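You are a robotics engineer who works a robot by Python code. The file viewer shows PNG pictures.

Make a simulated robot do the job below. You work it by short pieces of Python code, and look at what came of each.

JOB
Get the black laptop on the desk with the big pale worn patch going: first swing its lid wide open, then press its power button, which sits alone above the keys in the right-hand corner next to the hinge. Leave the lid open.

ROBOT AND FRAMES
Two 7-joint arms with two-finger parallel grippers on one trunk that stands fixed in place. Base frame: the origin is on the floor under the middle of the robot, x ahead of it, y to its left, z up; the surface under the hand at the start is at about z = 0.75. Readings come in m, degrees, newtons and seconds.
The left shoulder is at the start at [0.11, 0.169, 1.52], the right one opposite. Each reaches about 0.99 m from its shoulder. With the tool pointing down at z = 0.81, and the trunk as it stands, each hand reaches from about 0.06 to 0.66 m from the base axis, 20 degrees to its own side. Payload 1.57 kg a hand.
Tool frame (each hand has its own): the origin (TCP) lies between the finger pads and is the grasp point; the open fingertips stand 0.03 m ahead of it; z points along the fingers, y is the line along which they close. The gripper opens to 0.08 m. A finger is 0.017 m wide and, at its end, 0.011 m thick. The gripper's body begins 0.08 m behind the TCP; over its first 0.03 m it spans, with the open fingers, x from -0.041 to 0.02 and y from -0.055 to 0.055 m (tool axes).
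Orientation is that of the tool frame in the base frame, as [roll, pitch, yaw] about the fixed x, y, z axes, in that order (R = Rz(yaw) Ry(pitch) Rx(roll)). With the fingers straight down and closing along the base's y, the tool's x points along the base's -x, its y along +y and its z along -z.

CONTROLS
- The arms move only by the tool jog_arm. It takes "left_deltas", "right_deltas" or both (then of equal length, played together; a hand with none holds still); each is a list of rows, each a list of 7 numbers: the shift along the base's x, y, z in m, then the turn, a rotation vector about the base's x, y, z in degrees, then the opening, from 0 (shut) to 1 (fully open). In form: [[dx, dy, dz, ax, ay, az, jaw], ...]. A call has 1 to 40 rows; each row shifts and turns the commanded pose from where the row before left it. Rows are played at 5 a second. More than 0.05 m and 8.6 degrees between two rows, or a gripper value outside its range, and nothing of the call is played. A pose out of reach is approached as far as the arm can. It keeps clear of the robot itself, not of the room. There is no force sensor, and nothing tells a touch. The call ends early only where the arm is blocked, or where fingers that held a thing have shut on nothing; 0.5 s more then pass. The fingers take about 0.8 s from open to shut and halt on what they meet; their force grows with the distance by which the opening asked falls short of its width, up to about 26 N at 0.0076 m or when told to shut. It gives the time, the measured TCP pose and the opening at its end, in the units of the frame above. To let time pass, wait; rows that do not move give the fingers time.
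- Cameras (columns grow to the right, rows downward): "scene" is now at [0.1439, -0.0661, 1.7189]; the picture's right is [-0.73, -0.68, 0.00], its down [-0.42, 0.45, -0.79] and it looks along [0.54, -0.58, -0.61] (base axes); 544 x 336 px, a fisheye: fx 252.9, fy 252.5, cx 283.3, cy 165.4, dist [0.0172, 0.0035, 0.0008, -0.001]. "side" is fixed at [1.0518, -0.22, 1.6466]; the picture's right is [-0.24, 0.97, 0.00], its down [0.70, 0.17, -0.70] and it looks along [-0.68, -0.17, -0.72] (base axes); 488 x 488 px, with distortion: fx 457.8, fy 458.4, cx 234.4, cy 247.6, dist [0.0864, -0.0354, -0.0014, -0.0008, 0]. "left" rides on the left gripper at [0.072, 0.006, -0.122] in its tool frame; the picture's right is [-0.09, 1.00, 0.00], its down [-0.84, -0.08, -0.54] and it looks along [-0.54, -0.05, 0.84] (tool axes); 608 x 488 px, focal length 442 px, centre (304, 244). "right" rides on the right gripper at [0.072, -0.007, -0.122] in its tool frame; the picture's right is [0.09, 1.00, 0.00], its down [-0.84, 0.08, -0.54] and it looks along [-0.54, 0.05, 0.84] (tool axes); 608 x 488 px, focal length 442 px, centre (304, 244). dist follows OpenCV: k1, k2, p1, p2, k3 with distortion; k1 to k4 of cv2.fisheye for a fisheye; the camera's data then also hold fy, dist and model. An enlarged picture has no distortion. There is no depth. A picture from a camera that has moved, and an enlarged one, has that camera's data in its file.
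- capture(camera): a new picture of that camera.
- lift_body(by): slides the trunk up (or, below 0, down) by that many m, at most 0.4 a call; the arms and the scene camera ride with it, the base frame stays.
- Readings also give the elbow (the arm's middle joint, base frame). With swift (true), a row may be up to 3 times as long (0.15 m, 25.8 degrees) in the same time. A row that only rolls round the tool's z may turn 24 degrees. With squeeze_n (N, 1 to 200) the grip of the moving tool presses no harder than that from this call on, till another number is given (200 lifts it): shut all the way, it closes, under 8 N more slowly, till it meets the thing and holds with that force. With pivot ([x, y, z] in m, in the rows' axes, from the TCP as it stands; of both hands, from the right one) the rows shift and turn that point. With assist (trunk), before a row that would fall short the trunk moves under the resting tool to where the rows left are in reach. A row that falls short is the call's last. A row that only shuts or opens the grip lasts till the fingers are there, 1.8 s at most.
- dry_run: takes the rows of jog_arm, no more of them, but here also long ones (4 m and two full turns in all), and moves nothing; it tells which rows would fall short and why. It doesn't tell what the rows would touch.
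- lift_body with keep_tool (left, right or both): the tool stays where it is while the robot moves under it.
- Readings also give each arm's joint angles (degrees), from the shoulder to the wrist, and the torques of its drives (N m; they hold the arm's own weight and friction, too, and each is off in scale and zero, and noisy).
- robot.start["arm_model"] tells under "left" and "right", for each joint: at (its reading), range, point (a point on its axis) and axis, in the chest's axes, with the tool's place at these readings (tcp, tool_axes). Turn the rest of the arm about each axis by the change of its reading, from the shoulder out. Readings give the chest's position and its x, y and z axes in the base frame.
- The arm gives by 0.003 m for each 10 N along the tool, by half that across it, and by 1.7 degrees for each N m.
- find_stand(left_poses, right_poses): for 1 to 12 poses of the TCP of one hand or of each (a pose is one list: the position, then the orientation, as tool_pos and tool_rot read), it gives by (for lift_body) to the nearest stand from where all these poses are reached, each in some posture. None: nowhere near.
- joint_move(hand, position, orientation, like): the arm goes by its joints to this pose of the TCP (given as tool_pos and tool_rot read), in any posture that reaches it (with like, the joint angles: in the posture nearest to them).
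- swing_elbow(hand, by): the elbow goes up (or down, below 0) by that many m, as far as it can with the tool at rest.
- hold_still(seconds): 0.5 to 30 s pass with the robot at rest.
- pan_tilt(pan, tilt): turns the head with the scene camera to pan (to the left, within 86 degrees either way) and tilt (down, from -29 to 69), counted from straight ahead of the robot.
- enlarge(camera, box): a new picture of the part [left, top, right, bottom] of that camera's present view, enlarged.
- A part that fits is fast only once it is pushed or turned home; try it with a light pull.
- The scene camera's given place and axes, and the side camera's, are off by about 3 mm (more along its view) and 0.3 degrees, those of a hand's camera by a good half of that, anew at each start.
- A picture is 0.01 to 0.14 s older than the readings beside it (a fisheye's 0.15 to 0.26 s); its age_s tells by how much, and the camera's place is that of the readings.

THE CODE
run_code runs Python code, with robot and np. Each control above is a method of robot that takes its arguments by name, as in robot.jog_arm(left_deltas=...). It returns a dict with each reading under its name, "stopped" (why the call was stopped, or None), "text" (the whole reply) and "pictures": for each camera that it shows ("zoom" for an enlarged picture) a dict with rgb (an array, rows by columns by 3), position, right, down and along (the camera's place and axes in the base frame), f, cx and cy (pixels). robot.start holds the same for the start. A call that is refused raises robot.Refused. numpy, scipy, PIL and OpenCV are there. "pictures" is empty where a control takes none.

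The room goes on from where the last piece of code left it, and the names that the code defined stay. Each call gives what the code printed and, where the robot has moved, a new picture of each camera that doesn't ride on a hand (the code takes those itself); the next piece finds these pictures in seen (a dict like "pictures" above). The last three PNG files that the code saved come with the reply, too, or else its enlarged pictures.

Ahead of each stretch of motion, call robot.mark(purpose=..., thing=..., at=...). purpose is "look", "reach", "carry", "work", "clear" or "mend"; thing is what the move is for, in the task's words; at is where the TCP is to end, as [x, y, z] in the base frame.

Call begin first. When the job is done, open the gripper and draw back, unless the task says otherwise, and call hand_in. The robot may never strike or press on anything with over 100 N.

Request:
begin()

```text
The code runs in /workdir/runs/start0.
t: 0.0
left_tool_pos: [0.5877, -0.0862, 1.2524]
left_tool_rot: [180.0, -0.1, -180.0]
left_opening: 0.0801
left_joint angles: [21.2, 36.3, -30.7, 5.2, 18.8, -39.5, 48.2]
left_joint torques: [0.16, 9.03, 3.08, 4.14, 0.04, 0.12, 0.11]
left_elbow: [0.4568, 0.0565, 1.4697]
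right_tool_pos: [0.2926, -0.7148, 1.1281]
right_tool_rot: [179.8, -0.1, 180.0]
right_opening: 0.0799
right_joint angles: [30.7, 32.4, 27.5, 1.3, -5.7, -33.1, -86.4]
right_joint torques: [0.3, 11.47, -1.93, 2.06, 0.14, -0.02, 0.03]
right_elbow: [0.2768, -0.5182, 1.3974]
trunk travel left (down, up): [-0.834, 0.056]
chest position: [0.0043, -0.0033, 1.4351]
chest axes: [[1.0, 0.0002, -0.0027], [-0.0002, 1.0, 0.0017], [0.0027, -0.0017, 1.0]]
head pan, tilt: [-46.8, 37.5]
at 0 s; pictures: scene, side
```

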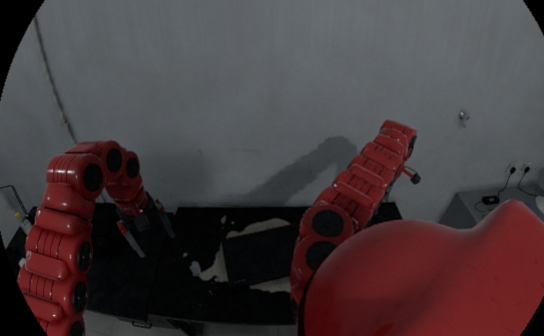

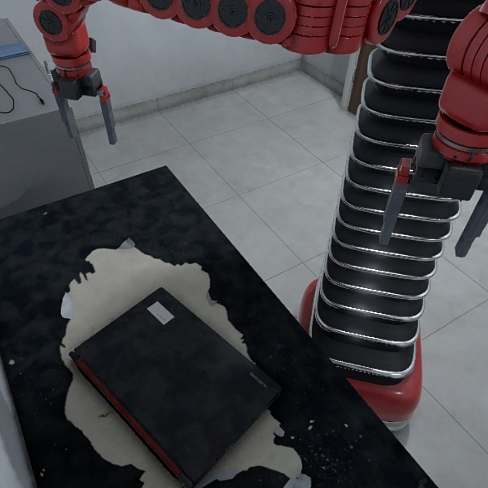

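```python
print(robot.start.keys())
print(robot.start['arm_model'])
for k,p in robot.start['pictures'].items():
    print(k,{a:b for a,b in p.items() if a!='rgb'})
z1=robot.enlarge(camera='side',box=[50,268,300,488])
z2=robot.enlarge(camera='scene',box=[190,195,330,310])
print(z1['text'],z2['text'])
print({a:b for a,b in z1['pictures']['zoom'].items() if a!='rgb'})
```

```text
dict_keys(['stopped', 'text', 't', 'left_tool_pos', 'left_tool_rot', 'left_opening', 'left_joint angles', 'left_joint torques', 'left_elbow', 'right_tool_pos', 'right_tool_rot', 'right_opening', 'right_joint angles', 'right_joint torques', 'right_elbow', 'trunk travel left (down, up)', 'chest position', 'chest axes', 'head pan, tilt', 'pictures', 'arm_model'])
{'left': {'at': [21.17, 36.27, -30.72, 5.21, 18.79, -39.54, 48.23], 'range': [[-141.0, 141.0], [-24.0, 37.0], [-36.0, 36.0], [-17.0, 37.0], [-164.0, 164.0], [-39.0, 39.0], [-172.0, 172.0]], 'point': [[0.1059, 0.172, 0.0856], [0.1893, 0.2038, -0.063], [0.2944, 0.2131, -0.0282], [0.4526, 0.0607, 0.0369], [0.4862, 0.0231, 0.0648], [0.5803, -0.0822, 0.0363], [0.5805, -0.0824, -0.0237]], 'axis': [[-0.0027, 0.0017, 1.0], [1.0835, -2.7975, 0.0077], [-0.6062, -0.2296, 1.892], [-2.4081, -2.9859, -1.1339], [-0.5826, 0.6534, -0.4834], [-2.2375, -1.9984, -0.0048], [-0.0044, 0.0026, 1.0]], 'slides': [False, False, False, False, False, False, False], 'tcp': [0.5812, -0.0828, -0.1787], 'tool_axes': [[-1.0, -0.0001, -0.0044], [-0.0001, 1.0, -0.0026], [0.0044, -0.0026, -1.0]]}, 'right': {'at': [30.7, 32.35, 27.48, 1.31, -5.75, -33.07, -86.38], 'range': [[-141.0, 141.0], [-24.0, 37.0], [-36.0, 36.0], [-17.0, 37.0], [-164.0, 164.0], [-39.0, 39.0], [-172.0, 172.0]], 'point': [[0.1059, -0.1668, 0.0861], [0.1776, -0.2094, -0.0718], [0.2567, -0.2873, -0.0582], [0.2724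, -0.5157, -0.0337], [0.2759, -0.5724, -0.0243], [0.2849, -0.7102, -0.0867], [0.2852, -0.7103, -0.1467]], 'axis': [[0.0027, -0.0017, -1.0], [-1.5319, -2.5794, 0.0003], [0.2165, -0.1288, -1.9841], [-3.9661, -0.3162, -0.4123], [0.0616, -0.9847, 0.1629], [-2.994, -0.1894, -0.0128], [0.0044, -0.0025, -1.0]], 'slides': [False, False, False, False, False, False, False], 'tcp': [0.2859, -0.7107, -0.3017], 'tool_axes': [[-1.0, 0.0, -0.0044], [0.0, 1.0, -0.0025], [0.0044, -0.0025, -1.0]]}}
scene {'position': array([ 0.1439, -0.0661,  1.7189]), 'right': array([-0.7292, -0.6843,  0.0008]), 'down': array([-0.4188,  0.4455, -0.7913]), 'along': array([ 0.5411, -0.5774, -0.6114]), 'f': 252.9, 'cx': 283.3, 'cy': 165.4, 'fy': 252.5, 'dist': array([ 0.0172,  0.0035,  0.0008, -0.001 ]), 'model': 'fisheye', 'age_s': 0.213}
right {'position': array([ 0.2197, -0.7202,  1.2494]), 'right': array([-0.0912,  0.9958,  0.0021]), 'down': array([0.837 , 0.0756, 0.542 ]), 'along': array([ 0.5396,  0.0512, -0.8403]), 'f': 441.5, 'cx': 304.0, 'cy': 244.0, 'age_s': 0.039}
left {'position': array([ 0.5163, -0.0801,  1.3735]), 'right': array([9.240e-02, 9.957e-01, 7.000e-04]), 'down': array([ 0.8375, -0.0781,  0.5408]), 'along': array([ 0.5386, -0.0494, -0.8411]), 'f': 441.5, 'cx': 304.0, 'cy': 244.0, 'age_s': 0.043}
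side {'position': array([ 1.0518, -0.22  ,  1.6466]), 'right': array([-0.2385,  0.9711,  0.    ]), 'down': array([ 0.6968,  0.1711, -0.6965]), 'along': array([-0.6764, -0.1661, -0.7175]), 'f': 457.8, 'cx': 234.4, 'cy': 247.6, 'fy': 458.4, 'dist': array([ 0.0864, -0.0354, -0.0014, -0.0008,  0.    ]), 'model': 'radial', 'age_s': 0.044}
1.97 times; it has an f, cx and cy of its own 3.35 times; it has an f, cx and cy of its own
{'position': array([ 1.0518, -0.22  ,  1.6466]), 'right': array([-0.2385,  0.9711,  0.    ]), 'down': array([ 0.6968,  0.1711, -0.6965]), 'along': array([-0.6764, -0.1661, -0.7175]), 'f': 903.1, 'cx': 358.7, 'cy': -3.8, 'age_s': 0.044}
at 0 s; pictures: 002_zoom.png, 003_zoom.png
```

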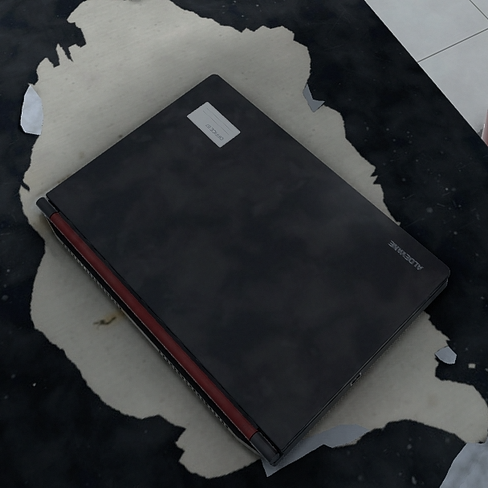

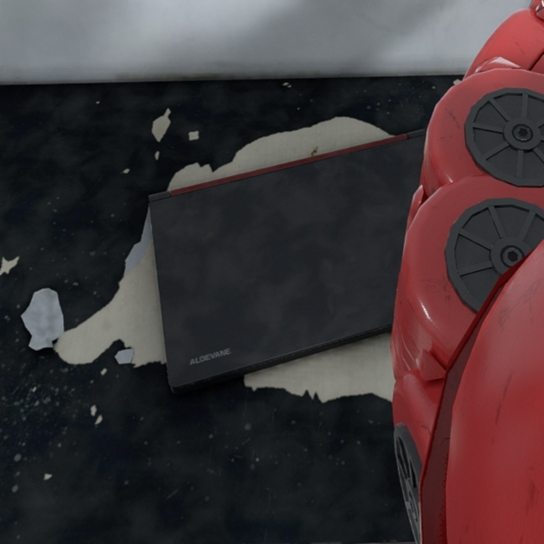

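```python
import cv2
from PIL import Image
from scipy.spatial.transform import Rotation as Rot
def ray(p,u,v):
    if 'model' in p and p.get('dist') is not None:
        K=np.array([[p['f'],0,p['cx']],[0,p.get('fy',p['f']),p['cy']],[0,0,1]])
        pt=np.array([[[u,v]]],float)
        if p['model']=='fisheye': x,y=cv2.fisheye.undistortPoints(pt,K,np.array(p['dist']))[0,0]
        else: x,y=cv2.undistortPoints(pt,K,np.array(p['dist']))[0,0]
    else:
        x=(u-p['cx'])/p['f'];y=(v-p['cy'])/p.get('fy',p['f'])
    d=p['along']+x*p['right']+y*p['down']
    return np.array(p['position']),d/np.linalg.norm(d)
def onz(p,u,v,z):
    o,d=ray(p,u,v);return o+d*(z-o[2])/d[2]
def tri(*rs):
    A=np.zeros((3,3));b=np.zeros(3)
    for o,d in rs:
        M=np.eye(3)-np.outer(d,d);A+=M;b+=M@o
    x=np.linalg.solve(A,b)
    return x,[float(np.linalg.norm(np.cross(x-o,d))) for o,d in rs]
def proj(p,X):
    X=np.atleast_2d(X)-p['position']
    c=np.stack([X@p['right'],X@p['down'],X@p['along']],1)
    if 'model' in p and p.get('dist') is not None:
        K=np.array([[p['f'],0,p['cx']],[0,p.get('fy',p['f']),p['cy']],[0,0,1]])
        if p['model']=='fisheye': return cv2.fisheye.projectPoints(c[None],np.zeros(3),np.zeros(3),K,np.array(p['dist']))[0][0]
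        return cv2.projectPoints(c,np.zeros(3),np.zeros(3),K,np.array(p['dist']))[0][:,0]
    return np.stack([p['cx']+p['f']*c[:,0]/c[:,2],p['cy']+p.get('fy',p['f'])*c[:,1]/c[:,2]],1)
def save(p,name,g=0.55,s=2):
    a=p['rgb'] if isinstance(p,dict) else p
    a=(255*(a/255.)**g).astype(np.uint8)
    im=Image.fromarray(a);im=im.resize((int(im.width*s),int(im.height*s)),Image.BICUBIC);im.save(name)
def zoom(cam,box): return robot.enlarge(camera=cam,box=box)['pictures']['zoom']
def cap(cam): return robot.capture(camera=cam)['pictures'][cam]
np.set_printoptions(precision=4,suppress=True)
L0=cap('left');R0=cap('right')
save(L0,'L0.png',s=1.5);save(R0,'R0.png',s=1.5)
Z1=z1['pictures']['zoom'];Z2=z2['pictures']['zoom']
print(tri(ray(Z1,450,271),ray(Z2,170,388)))
print(tri(ray(Z1,276,461),ray(Z2,149,196)))
Z3=zoom('scene',[220,262,275,296]);save(Z3,'Z3.png')
```

```text
(array([ 0.5914, -0.2335,  0.77  ]), [0.0015332923865941951, 0.0015332923865941685])
(array([ 0.8106, -0.3578,  0.7711]), [0.0019768558278376526, 0.001976855827837602])
at 0 s; pictures: L0.png, R0.png, Z3.png
```

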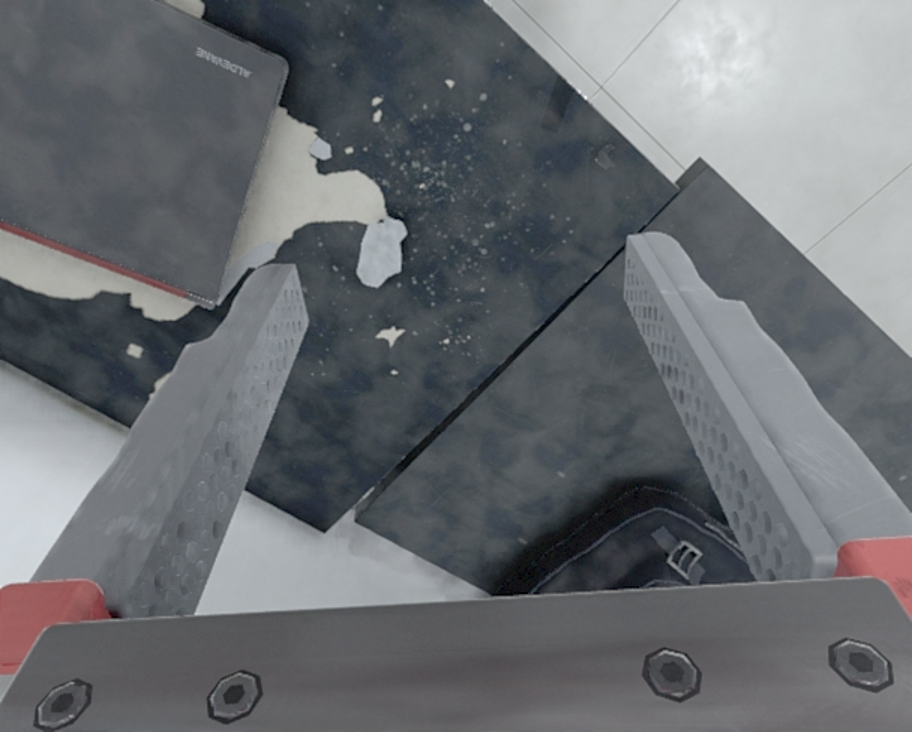

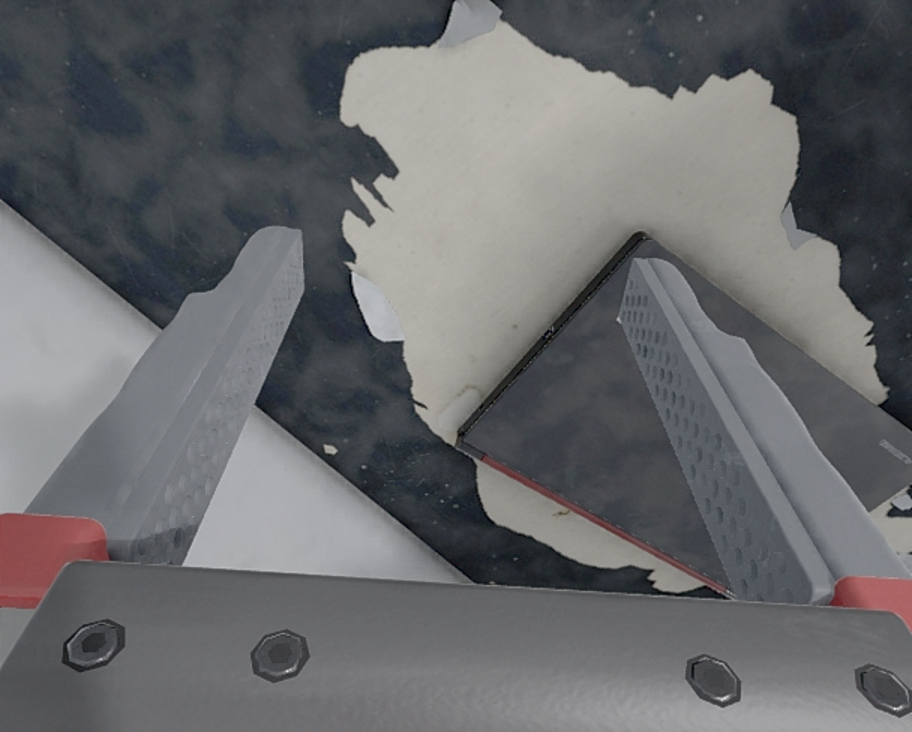

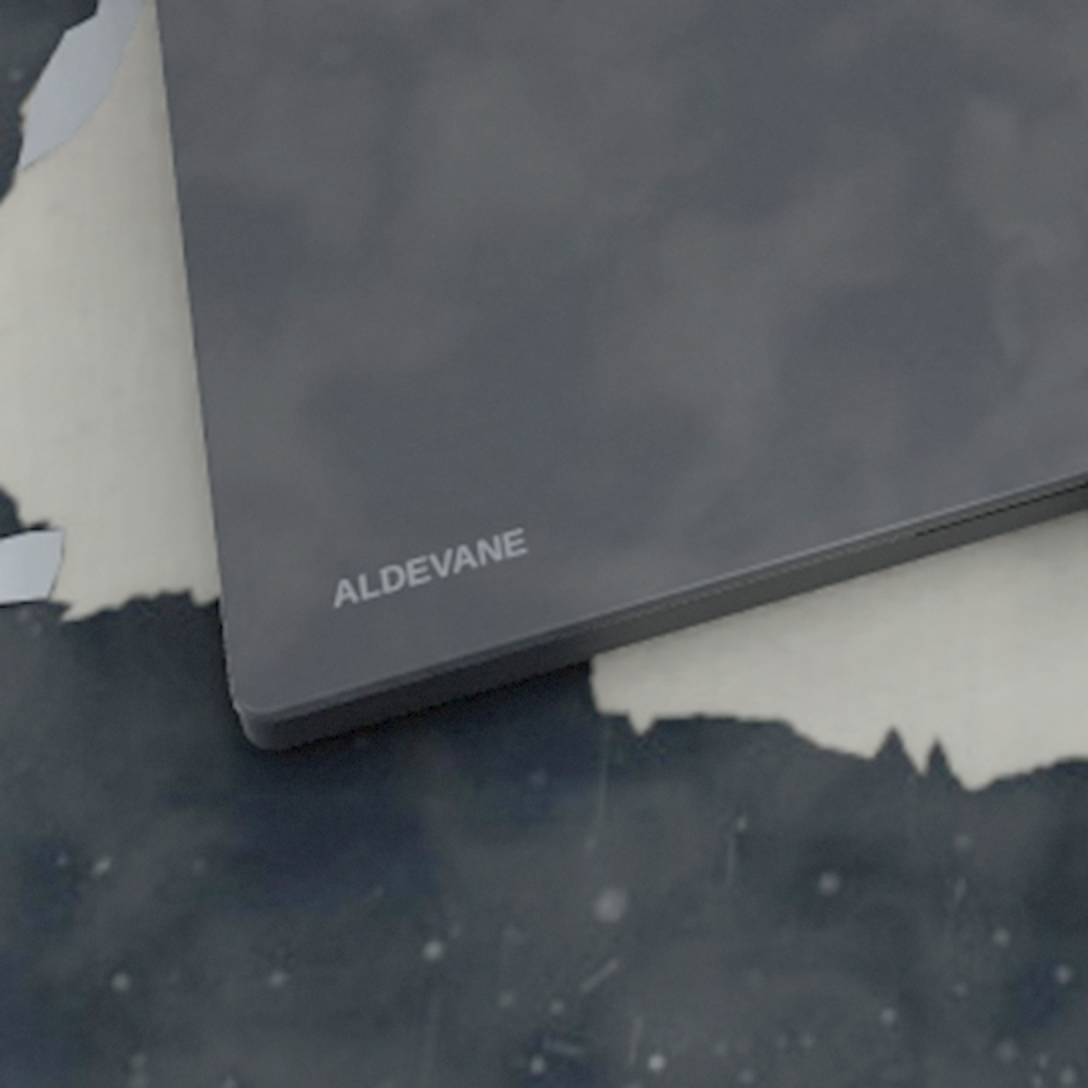

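```python
Z4=zoom('scene',[255,265,295,290]);save(Z4,'Z4.png',g=0.5)
Z5=zoom('right',[370,135,460,207]);save(Z5,'Z5.png',g=0.5)
Z6=zoom('side',[225,360,305,440]);save(Z6,'Z6.png',g=0.5)
```

```text
at 0 s; pictures: Z4.png, Z5.png, Z6.png
```

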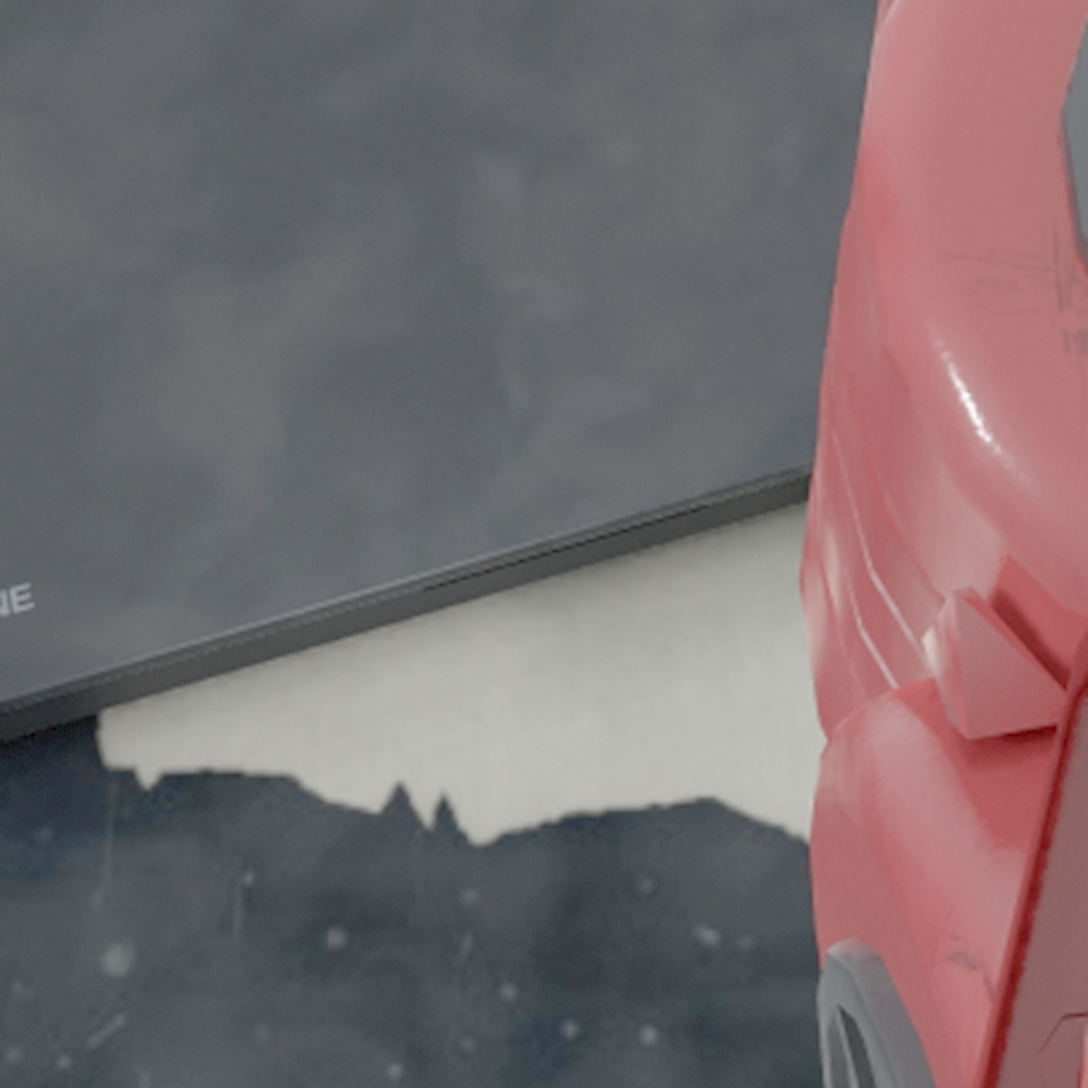

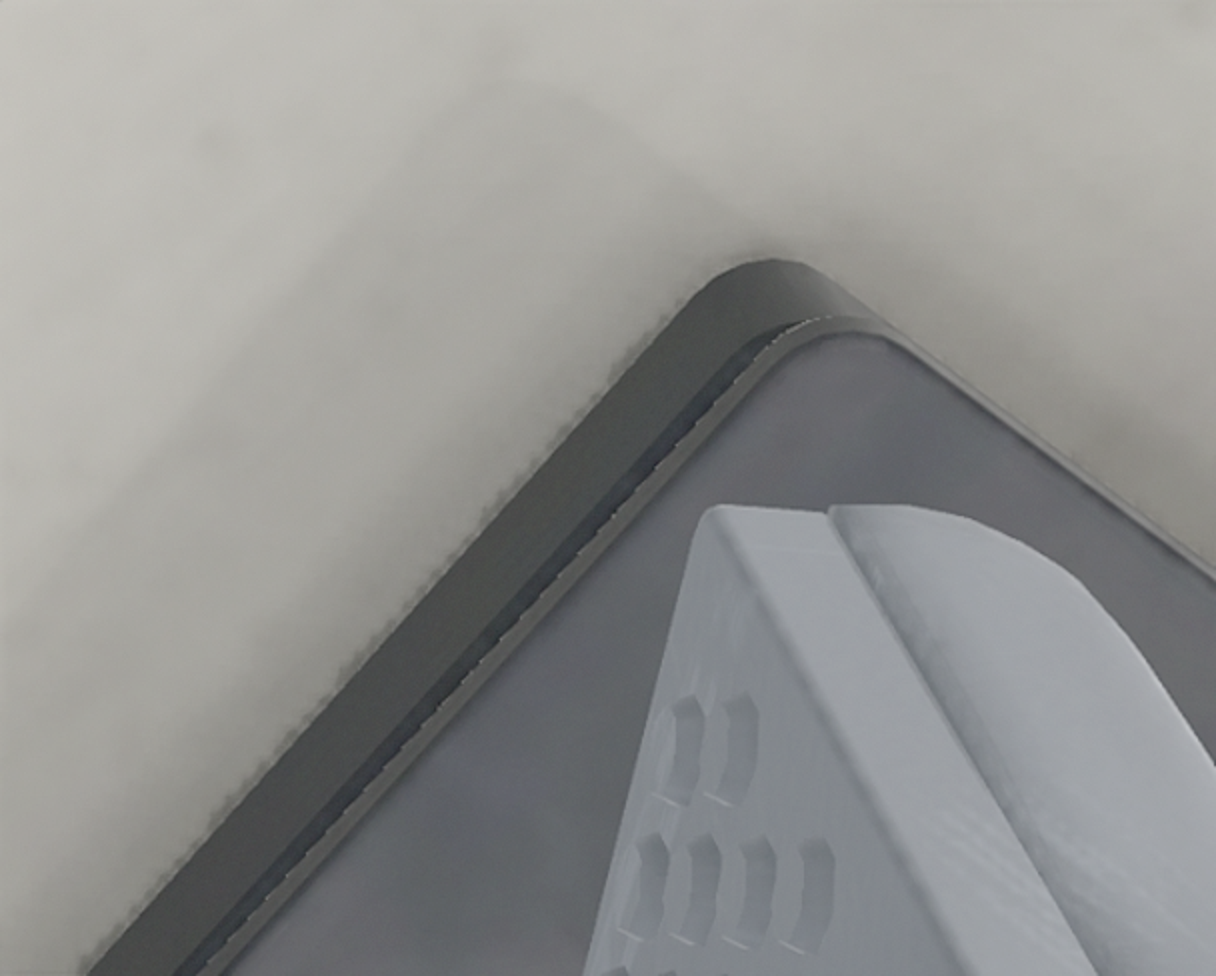

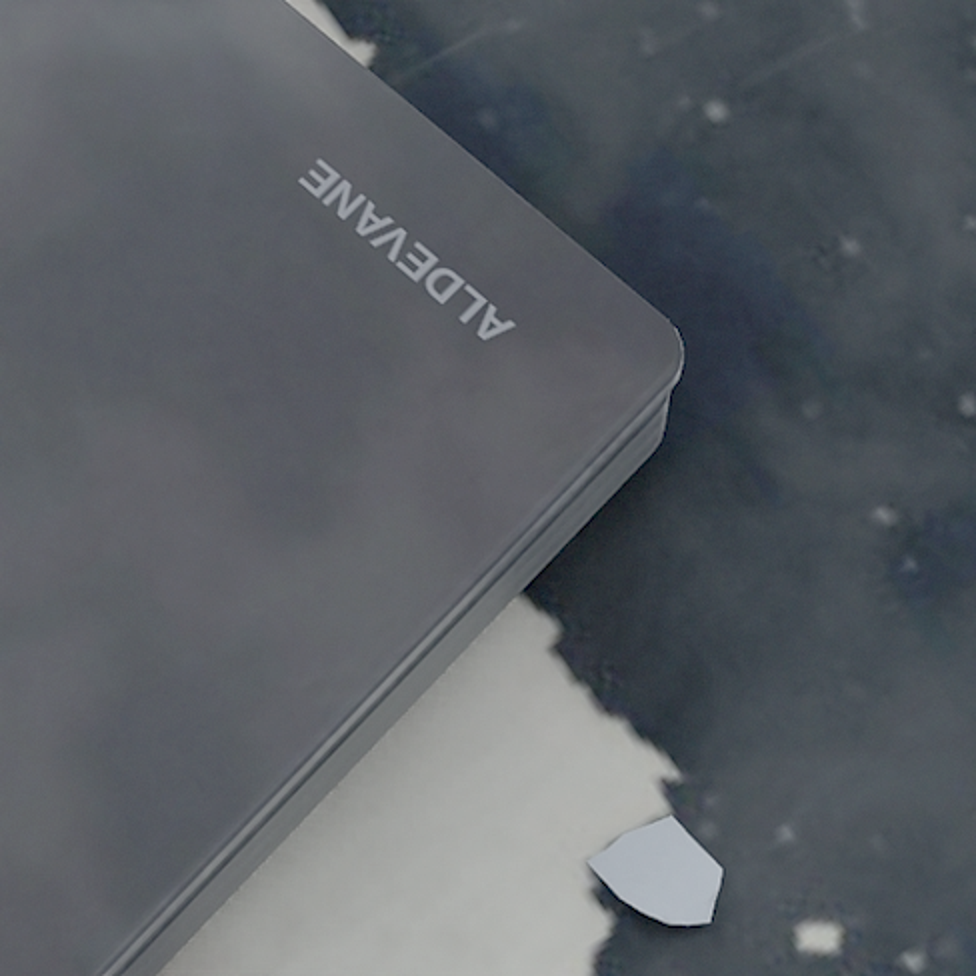

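```python
Z7=zoom('left',[115,10,245,114]);save(Z7,'Z7.png',g=0.5)
Z8=zoom('right',[488,200,608,345]);save(Z8,'Z8.png',g=0.5)
Z9=zoom('right',[285,240,385,320]);save(Z9,'Z9.png',g=0.5)
```

```text
at 0 s; pictures: Z7.png, Z8.png, Z9.png
```

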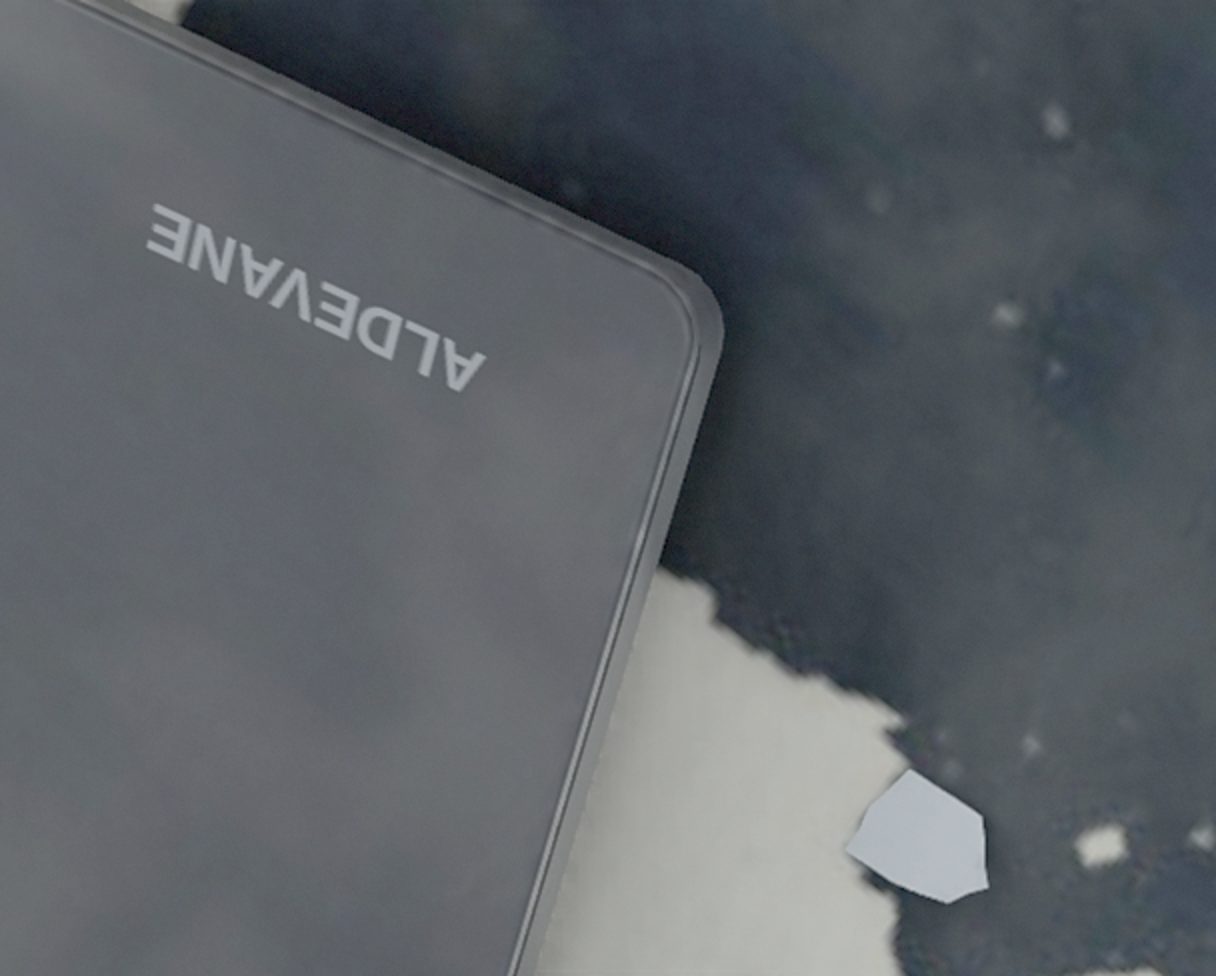

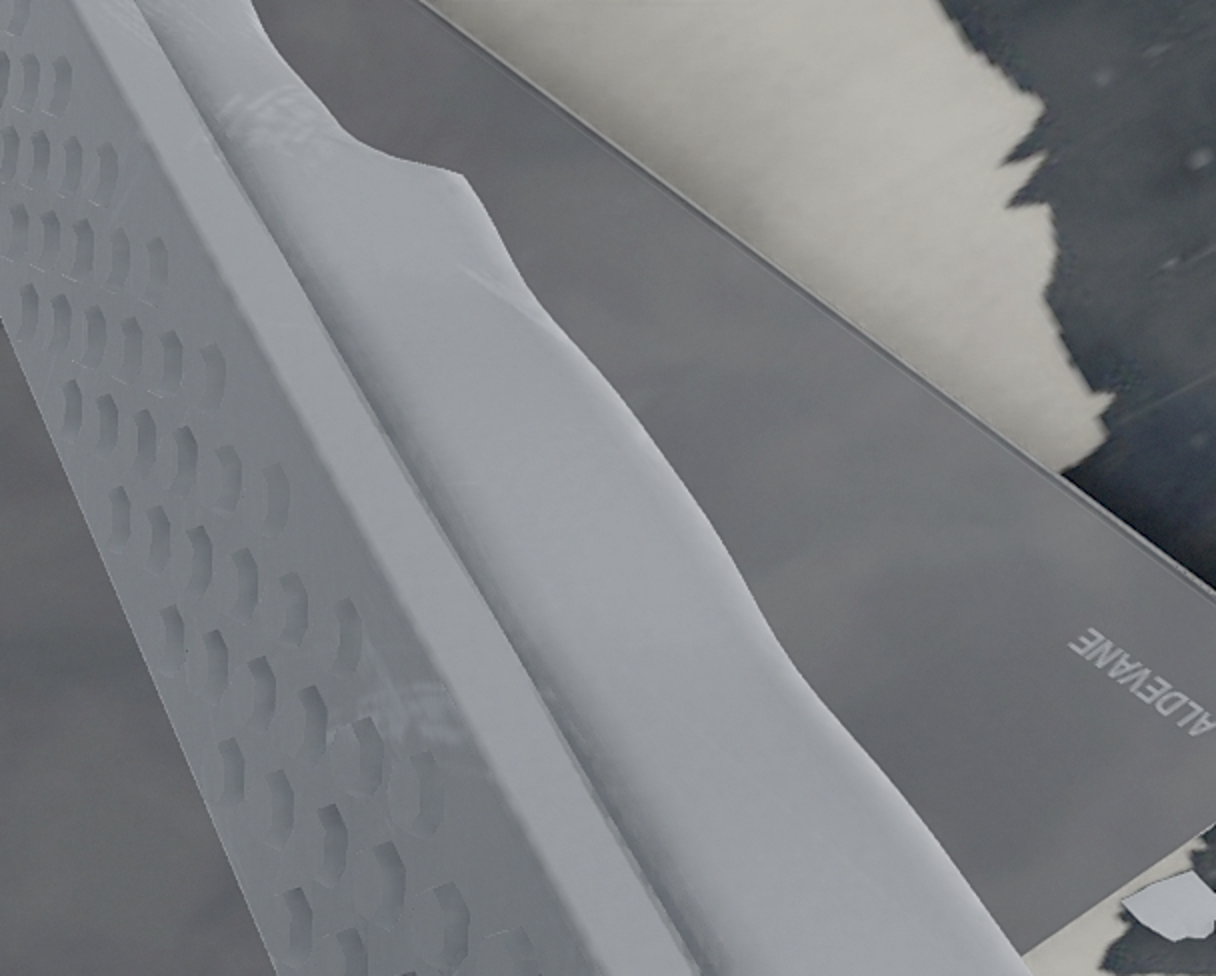

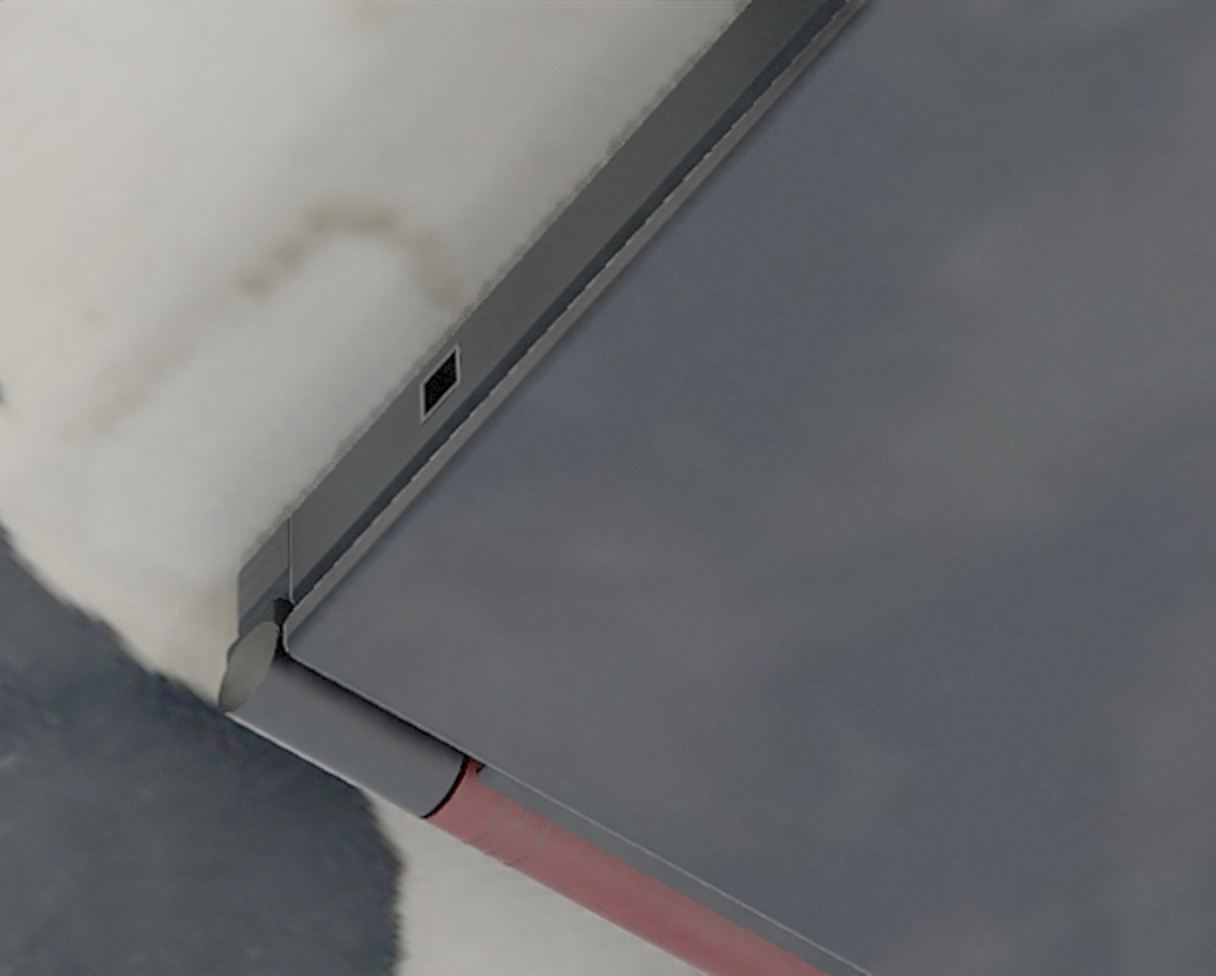

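```python
Z10=zoom('side',[55,320,135,400]);save(Z10,'Z10.png',g=0.5)
Z11=zoom('side',[150,420,218,488]);save(Z11,'Z11.png',g=0.5)
Z12=zoom('side',[130,255,220,345]);save(Z12,'Z12.png',g=0.5)
```

```text
at 0 s; pictures: Z10.png, Z11.png, Z12.png
```

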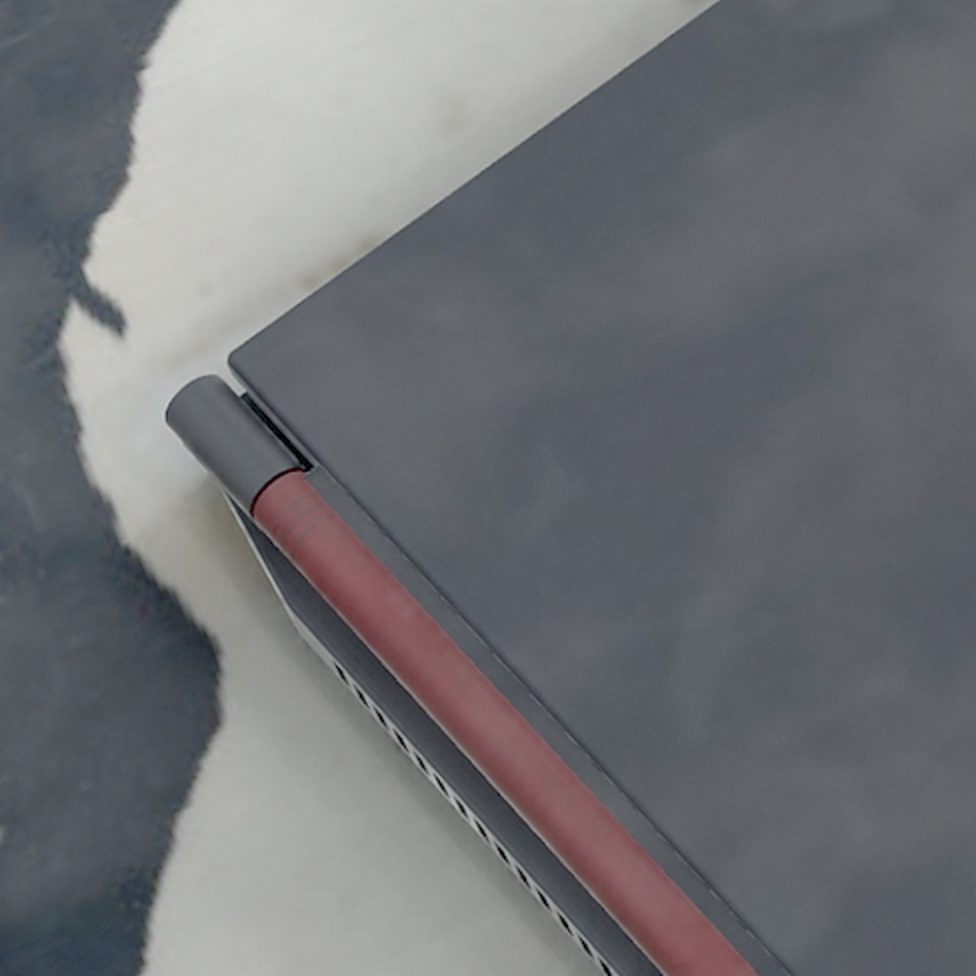

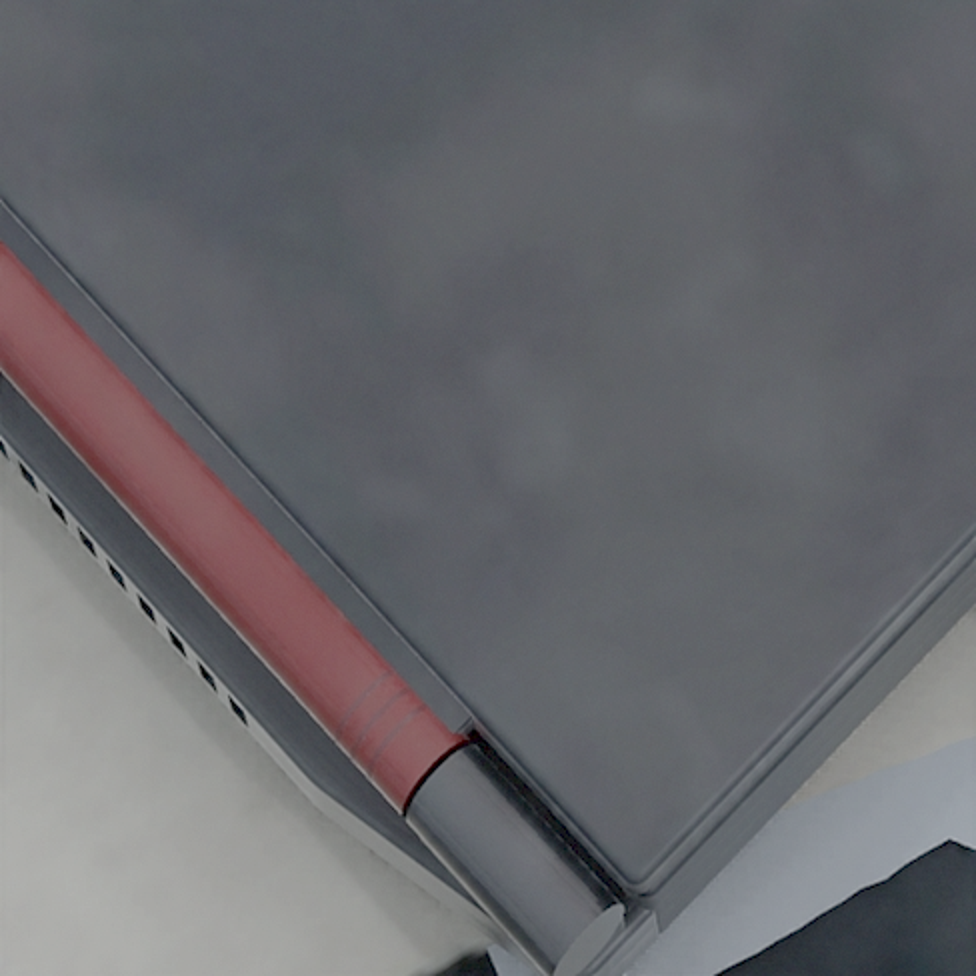

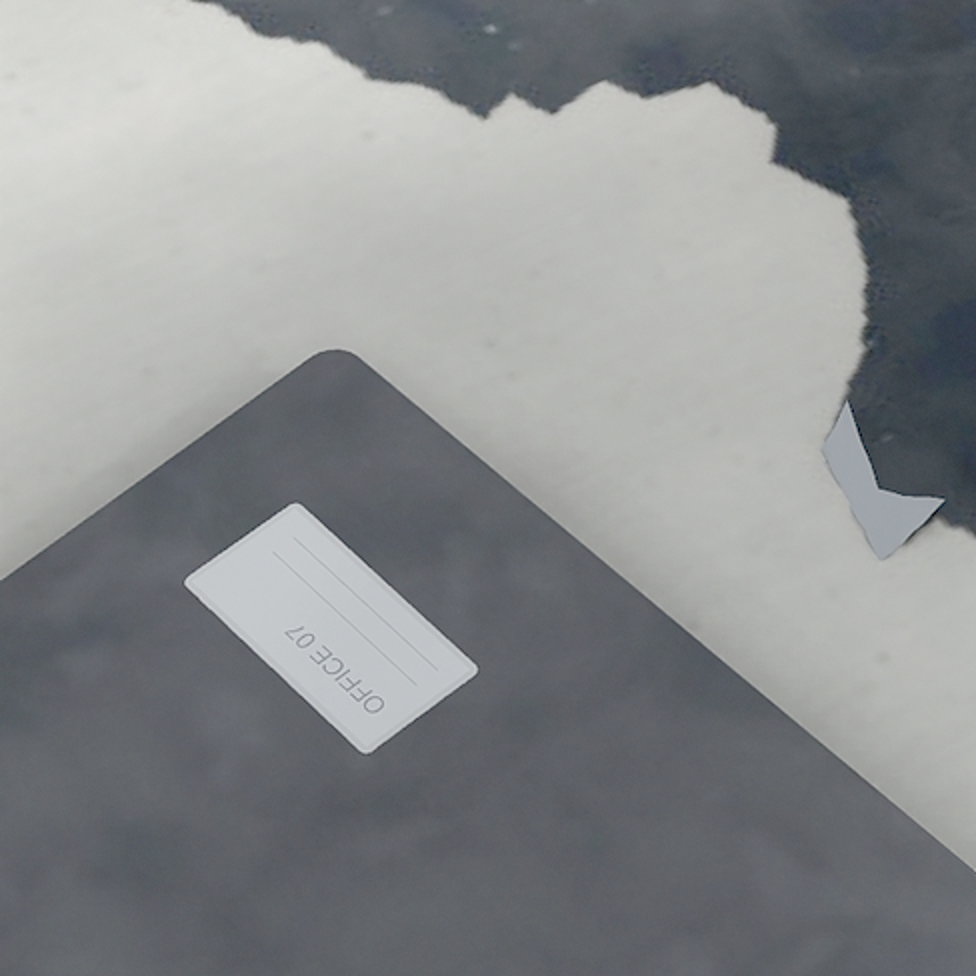

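```python
from scipy.optimize import least_squares
camof={}
for n,c in dict(Z1='side',Z2='scene',Z3='scene',Z4='scene',Z5='right',Z6='side',Z7='left',Z8='right',Z9='right',Z10='side',Z11='side',Z12='side',L0='left',R0='right').items():
    globals()[n]['cam']=c
obs={
'A':[(Z3,334,607,2),(Z6,515,325,2),(Z7,486,356,2)],
'E':[(Z3,527,552,2),(Z6,320,159,2),(Z7,155,204,2),(Z8,1092,628,2)],
'E2':[(Z3,522,528,2),(Z6,297,184,2),(Z7,145,247,2),(Z8,1069,647,2)],
'flk':[(Z6,587,862,2),(Z7,846,851,2),(Z8,1121,902,2)],
'flk2':[(Z6,671,815,2),(Z7,910,770,2),(Z8,1192,871,2),(Z3,63,532,2)],
'd_spot':[(Z3,433,950,2),(Z6,884,516,2),(Z7,1007,314,2)][1:],
'd_spot2':[(Z6,818,938,2),(Z7,1101,846,2)],
'd_tip':[(Z3,641,735,2),(Z6,377,42,2),(Z8,1116,394,2)],
'd_spot3':[(Z3,610,906,2),(Z6,715,111,2)][:0],
'rearR':[(Z9,287,648,2),(Z10,229,359,2)],
'd_p1':[(R0,673,98,1.5),(Z12,485,120,2)],
'd_p2':[(R0,771,103,1.5),(Z12,772,162,2)],
'd_p3':[(Z8,1002,165,2),(Z4,444,792,2)],
'd_p4':[(Z8,1007,208,2),(Z4,401,783,2)],
'rearL':[(Z11,636,885,2),(L0,217,299,1.5),(Z2,149.5,202,1)],
}
obs={k:v for k,v in obs.items() if len(v)>1}
def px(u,s): return (u+0.5)/s-0.5
for k,v in obs.items():
    print(k,*tri(*[ray(p,px(a,s),px(b,s)) for p,a,b,s in v]))
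cams=['scene','side','left','right']
def corr(p,c):
    q=dict(p);R=Rot.from_rotvec(c[3:]).as_matrix()
    B=np.stack([p['right'],p['down'],p['along']],1)
    B2=B@R
    q['position']=p['position']+B@c[:3];q['right'],q['down'],q['along']=B2.T
    return q
def bundle(obs,verbose=True):
    names=list(obs)
    X0=[tri(*[ray(p,px(a,s),px(b,s)) for p,a,b,s in obs[k]])[0] for k in names]
    def res(x):
        C=x[:24].reshape(4,6);X=x[24:-1].reshape(-1,3);r=[]
        for i,c in enumerate(cams):
            m=1 if i<2 else 0.55
            r+=list(C[i,:3]/(np.array([.002,.002,.003])*m))+list(C[i,3:]/(np.radians(0.2)*m))
        for k,P in zip(names,X):
            for p,a,b,s in obs[k]:
                o,d=ray(corr(p,C[cams.index(p['cam'])]),px(a,s),px(b,s))
                r+=list(np.cross(P-o,d)/(0.0006*np.linalg.norm(P-o)+0.0002))
            if k.startswith('d_'): r.append((P[2]-x[-1])/0.0003)
        return np.array(r)
    s=least_squares(res,np.r_[np.zeros(24),np.ravel(X0),0.75],x_scale=0.001)
    C=s.x[:24].reshape(4,6);X=dict(zip(names,s.x[24:-1].reshape(-1,3)))
    if verbose:
        print('cost',s.cost,'desk',s.x[-1]);print(C[:,:3],np.degrees(C[:,3:]))
        for k in X: print(k,X[k])
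    return dict(zip(cams,C)),X,s.x[-1]
CC,XX,zd=bundle(obs)
```

```text
A [ 0.5942 -0.2619  0.7711] [0.0011057078999848497, 0.0012212844500011717, 0.0017219621206975811]
E [ 0.5705 -0.298   0.7762] [0.0013921802475143818, 0.004908409158122903, 0.0005647076424633997, 0.005299071604947412]
E2 [ 0.5757 -0.3008  0.7762] [0.0014168526022501349, 0.005179431919368382, 0.0006326788756831455, 0.005480544372118526]
flk [ 0.6678 -0.2313  0.7493] [0.005326941929918844, 0.00034243183980990394, 0.005255546326935751]
flk2 [ 0.6581 -0.2229  0.7541] [0.004477150740931472, 0.004884970790082064, 0.008165462287263931, 0.010482599859355233]
d_spot [ 0.5981 -0.1961  0.7405] [0.0010763437561416523, 0.001076343756141707]
d_spot2 [ 0.6719 -0.196   0.7413] [0.0010874329571835524, 0.0010874329571835953]
d_tip [ 0.5308 -0.2958  0.7495] [0.0010999990064958923, 0.004694168564607824, 0.005260525504567735]
rearR [ 0.6082 -0.6816  0.7734] [0.004719279711700201, 0.004719279711699948]
d_p1 [ 0.3034 -0.5603  0.7475] [0.005081542619903121, 0.005081542619903371]
d_p2 [ 0.3001 -0.4894  0.748 ] [0.004740437150813911, 0.004740437150813823]
d_p3 [ 0.4769 -0.3413  0.7554] [0.0015470704526177406, 0.0015470704526176807]
d_p4 [ 0.4859 -0.336   0.7551] [0.001229052104820003, 0.0012290521048199396]
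rearL [ 0.8012 -0.3535  0.7696] [0.0009801236640924584, 0.003057083426502072, 0.0023975264001514862]
cost 79.09713344632681 desk 0.7510611186622659
[[-0.0008 -0.      0.0007]
 [ 0.002  -0.0002  0.002 ]
 [ 0.0001 -0.0002 -0.0002]
 [-0.0008  0.0003 -0.0001]] [[-0.1296 -0.3285 -0.495 ]
 [ 0.2188  0.2063 -0.0953]
 [-0.027  -0.0385  0.0761]
 [-0.0832 -0.1195  0.13  ]]
A [ 0.5915 -0.2579  0.7774]
E [ 0.5695 -0.2961  0.7782]
E2 [ 0.5746 -0.2988  0.7783]
flk [ 0.6666 -0.2306  0.7524]
flk2 [ 0.6564 -0.2203  0.7546]
d_spot [ 0.5968 -0.193   0.7511]
d_spot2 [ 0.6696 -0.1931  0.7511]
d_tip [ 0.5296 -0.2935  0.7511]
rearR [ 0.6047 -0.6799  0.7763]
d_p1 [ 0.3018 -0.5583  0.751 ]
d_p2 [ 0.2988 -0.4875  0.751 ]
d_p3 [ 0.4797 -0.3397  0.7511]
d_p4 [ 0.4888 -0.3345  0.7511]
rearL [ 0.7967 -0.3482  0.7755]
at 0 s; pictures: none, as the robot has not moved
```

```python
obs['flk2']=obs['flk2'][:3]
CC,XX,zd=bundle(obs)
def cp(p): return corr(p,CC[p['cam']])
def oz(p,a,b,z,s=2): return onz(cp(p),px(a,s),px(b,s),z)
zt=np.mean([XX[k][2] for k in ['A','E','E2']]);print(zt)
front=np.array([oz(Z12,360,358,zt-.001),oz(Z12,975,871,zt-.001),oz(Z6,287,0,zt-.001),oz(Z6,668,318,zt-.001)])
print(front)
e=front[-1]-front[0];e/=np.linalg.norm(e);print(e,np.degrees(np.arctan2(e[1],e[0])))
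V=e.copy();U=np.array([V[1],-V[0],0]) # U: front->hinge ; V: to the left
def uv(P): P=np.atleast_2d(P);return np.stack([P@U,P@V,P[:,2]],1)
print('front',uv(front))
print('right',uv([oz(Z12,0,581,zt-.001),oz(Z12,312,357,zt-.001),oz(Z10,718,0,zt-.001),oz(Z10,235,350,zt-.001)]))
print('left',uv([oz(Z7,697,350,zt-.001),oz(Z7,513,970,zt-.001),oz(Z11,650,882,zt-.001)]))
print('rear',uv([XX['rearR'],XX['rearL']]))
print('notch',uv([oz(Z4,418,592,zt-.007),oz(Z4,712,503,zt-.007)]))
print('hinge R',uv([oz(Z9,249,666,z) for z in (0.765,0.77,0.775)]))
print('hinge L',uv([oz(Z11,590,948,z) for z in (0.765,0.77,0.775)]))
S0=robot.start['pictures']['side'];S0['cam']='side'
print('desk front',uv([oz(S0,167,166,zd,1),oz(S0,437,487,zd,1),oz(S0,0,217,zd,1)]),[oz(S0,167,166,zd,1),oz(S0,437,487,zd,1),oz(S0,0,217,zd,1)])
print('desk rear',uv([oz(R0,0,200,zd,1.5),oz(R0,470,582,zd,1.5),oz(L0,0,360,zd,1.5),oz(L0,325,532,zd,1.5)]))
```

```text
cost 7.939368161989082 desk 0.7500907044579465
[[-0.0005  0.0005  0.0019]
 [ 0.0016 -0.0006  0.0012]
 [ 0.0004 -0.0002 -0.0011]
 [-0.0009  0.0004  0.0007]] [[-0.1397 -0.1158 -0.1071]
 [ 0.1918  0.2063 -0.1287]
 [ 0.0019 -0.0137  0.0559]
 [-0.0322 -0.1428  0.0458]]
A [ 0.5914 -0.2583  0.7771]
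E [ 0.5692 -0.2966  0.7772]
E2 [ 0.5743 -0.2993  0.7773]
flk [ 0.6663 -0.2306  0.7507]
flk2 [ 0.6556 -0.2188  0.7507]
d_spot [ 0.5964 -0.1928  0.7501]
d_spot2 [ 0.6694 -0.1929  0.7501]
d_tip [ 0.5294 -0.2941  0.7501]
rearR [ 0.6048 -0.6803  0.7754]
d_p1 [ 0.3016 -0.5589  0.7501]
d_p2 [ 0.2986 -0.4881  0.7501]
d_p3 [ 0.4795 -0.3403  0.7501]
d_p4 [ 0.4886 -0.3351  0.7501]
rearL [ 0.797  -0.3491  0.7744]
0.777173763013223
[[ 0.399  -0.5527  0.7762]
 [ 0.4969 -0.3836  0.7762]
 [ 0.5399 -0.3088  0.7762]
 [ 0.5834 -0.2337  0.7762]]
[0.5006 0.8657 0.    ] 59.95812043469307
front [[ 0.6221 -0.2787  0.7762]
 [ 0.6222 -0.0833  0.7762]
 [ 0.622   0.003   0.7762]
 [ 0.6221  0.0898  0.7762]]
right [[ 0.716  -0.2869  0.7762]
 [ 0.6294 -0.2867  0.7762]
 [ 0.7586 -0.2871  0.7762]
 [ 0.8628 -0.2867  0.7762]]
left [[0.6291 0.0978 0.7762]
 [0.7203 0.0976 0.7762]
 [0.8636 0.0979 0.7762]]
rear [[ 0.8641 -0.2861  0.7754]
 [ 0.8647  0.0968  0.7744]]
notch [[ 0.6222 -0.0582  0.7702]
 [ 0.6229 -0.1301  0.7702]]
hinge R [[ 0.8755 -0.2831  0.765 ]
 [ 0.8722 -0.2855  0.77  ]
 [ 0.8689 -0.2878  0.775 ]]
hinge L [[0.872  0.0951 0.765 ]
 [0.8728 0.0965 0.77  ]
 [0.8736 0.0979 0.775 ]]
desk front [[ 0.2674 -0.6854  0.7501]
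 [ 0.5631  0.4049  0.7501]
 [ 0.7611 -0.8317  0.7501]] [array([-0.1116, -0.7272,  0.7501]), array([0.6902, 0.0686, 0.7501]), array([ 0.2424, -1.101 ,  0.7501])]
desk rear [[ 0.893  -0.7039  0.7501]
 [ 1.0447 -0.1473  0.7501]
 [ 1.0549 -0.1076  0.7501]
 [ 1.1627  0.308   0.7501]]
at 0 s; pictures: none, as the robot has not moved
```

```python
Zs=np.array([0,0,1.])
def W(u,v,z): return u*U+v*V+z*Zs
def Rtool(al,sgn=-1):
    a=np.radians(al);z=np.cos(a)*U-np.sin(a)*Zs;x=sgn*V;y=np.cross(z,x)
    return np.stack([x,y,z],1)
def eul(R): return Rot.from_matrix(R).as_euler('xyz',degrees=True)
def tcp_from_tip(tip,al,op=0.08):
    a=np.radians(al);z=np.cos(a)*U-np.sin(a)*Zs;n=np.sin(a)*U+np.cos(a)*Zs
    return tip-0.03*z+op/2*n
vc=-0.0945;HU,HZ=0.872,0.771
def arc(th,r=0.235): t=np.radians(th);return W(HU-r*np.cos(t),vc,HZ+r*np.sin(t))
for sgn in(-1,1):
  for al in (20,30,40):
    poses=[list(tcp_from_tip(arc(th,r),al))+list(eul(Rtool(al,sgn))) for th,r in[(0,.30),(0,.25),(30,.235),(60,.235),(90,.235),(115,.235)]]
    print(sgn,al,robot.find_stand(right_poses=poses)['text'])
Z13=zoom('side',[0,300,110,488]);save(Z13,'Z13.png',g=0.8)
Z14=zoom('scene',[150,100,450,260]);save(Z14,'Z14.png',g=0.8)
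Z15=zoom('left',[100,280,340,420]);save(Z15,'Z15.png',g=0.9)
```

```text
-1 20 by: -0.1
-1 30 by: -0.1
-1 40 by: -0.1
1 20 by: -0.1
1 30 by: -0.1
1 40 by: -0.1
at 0 s; pictures: scene, side, Z13.png, Z14.png, Z15.png
```

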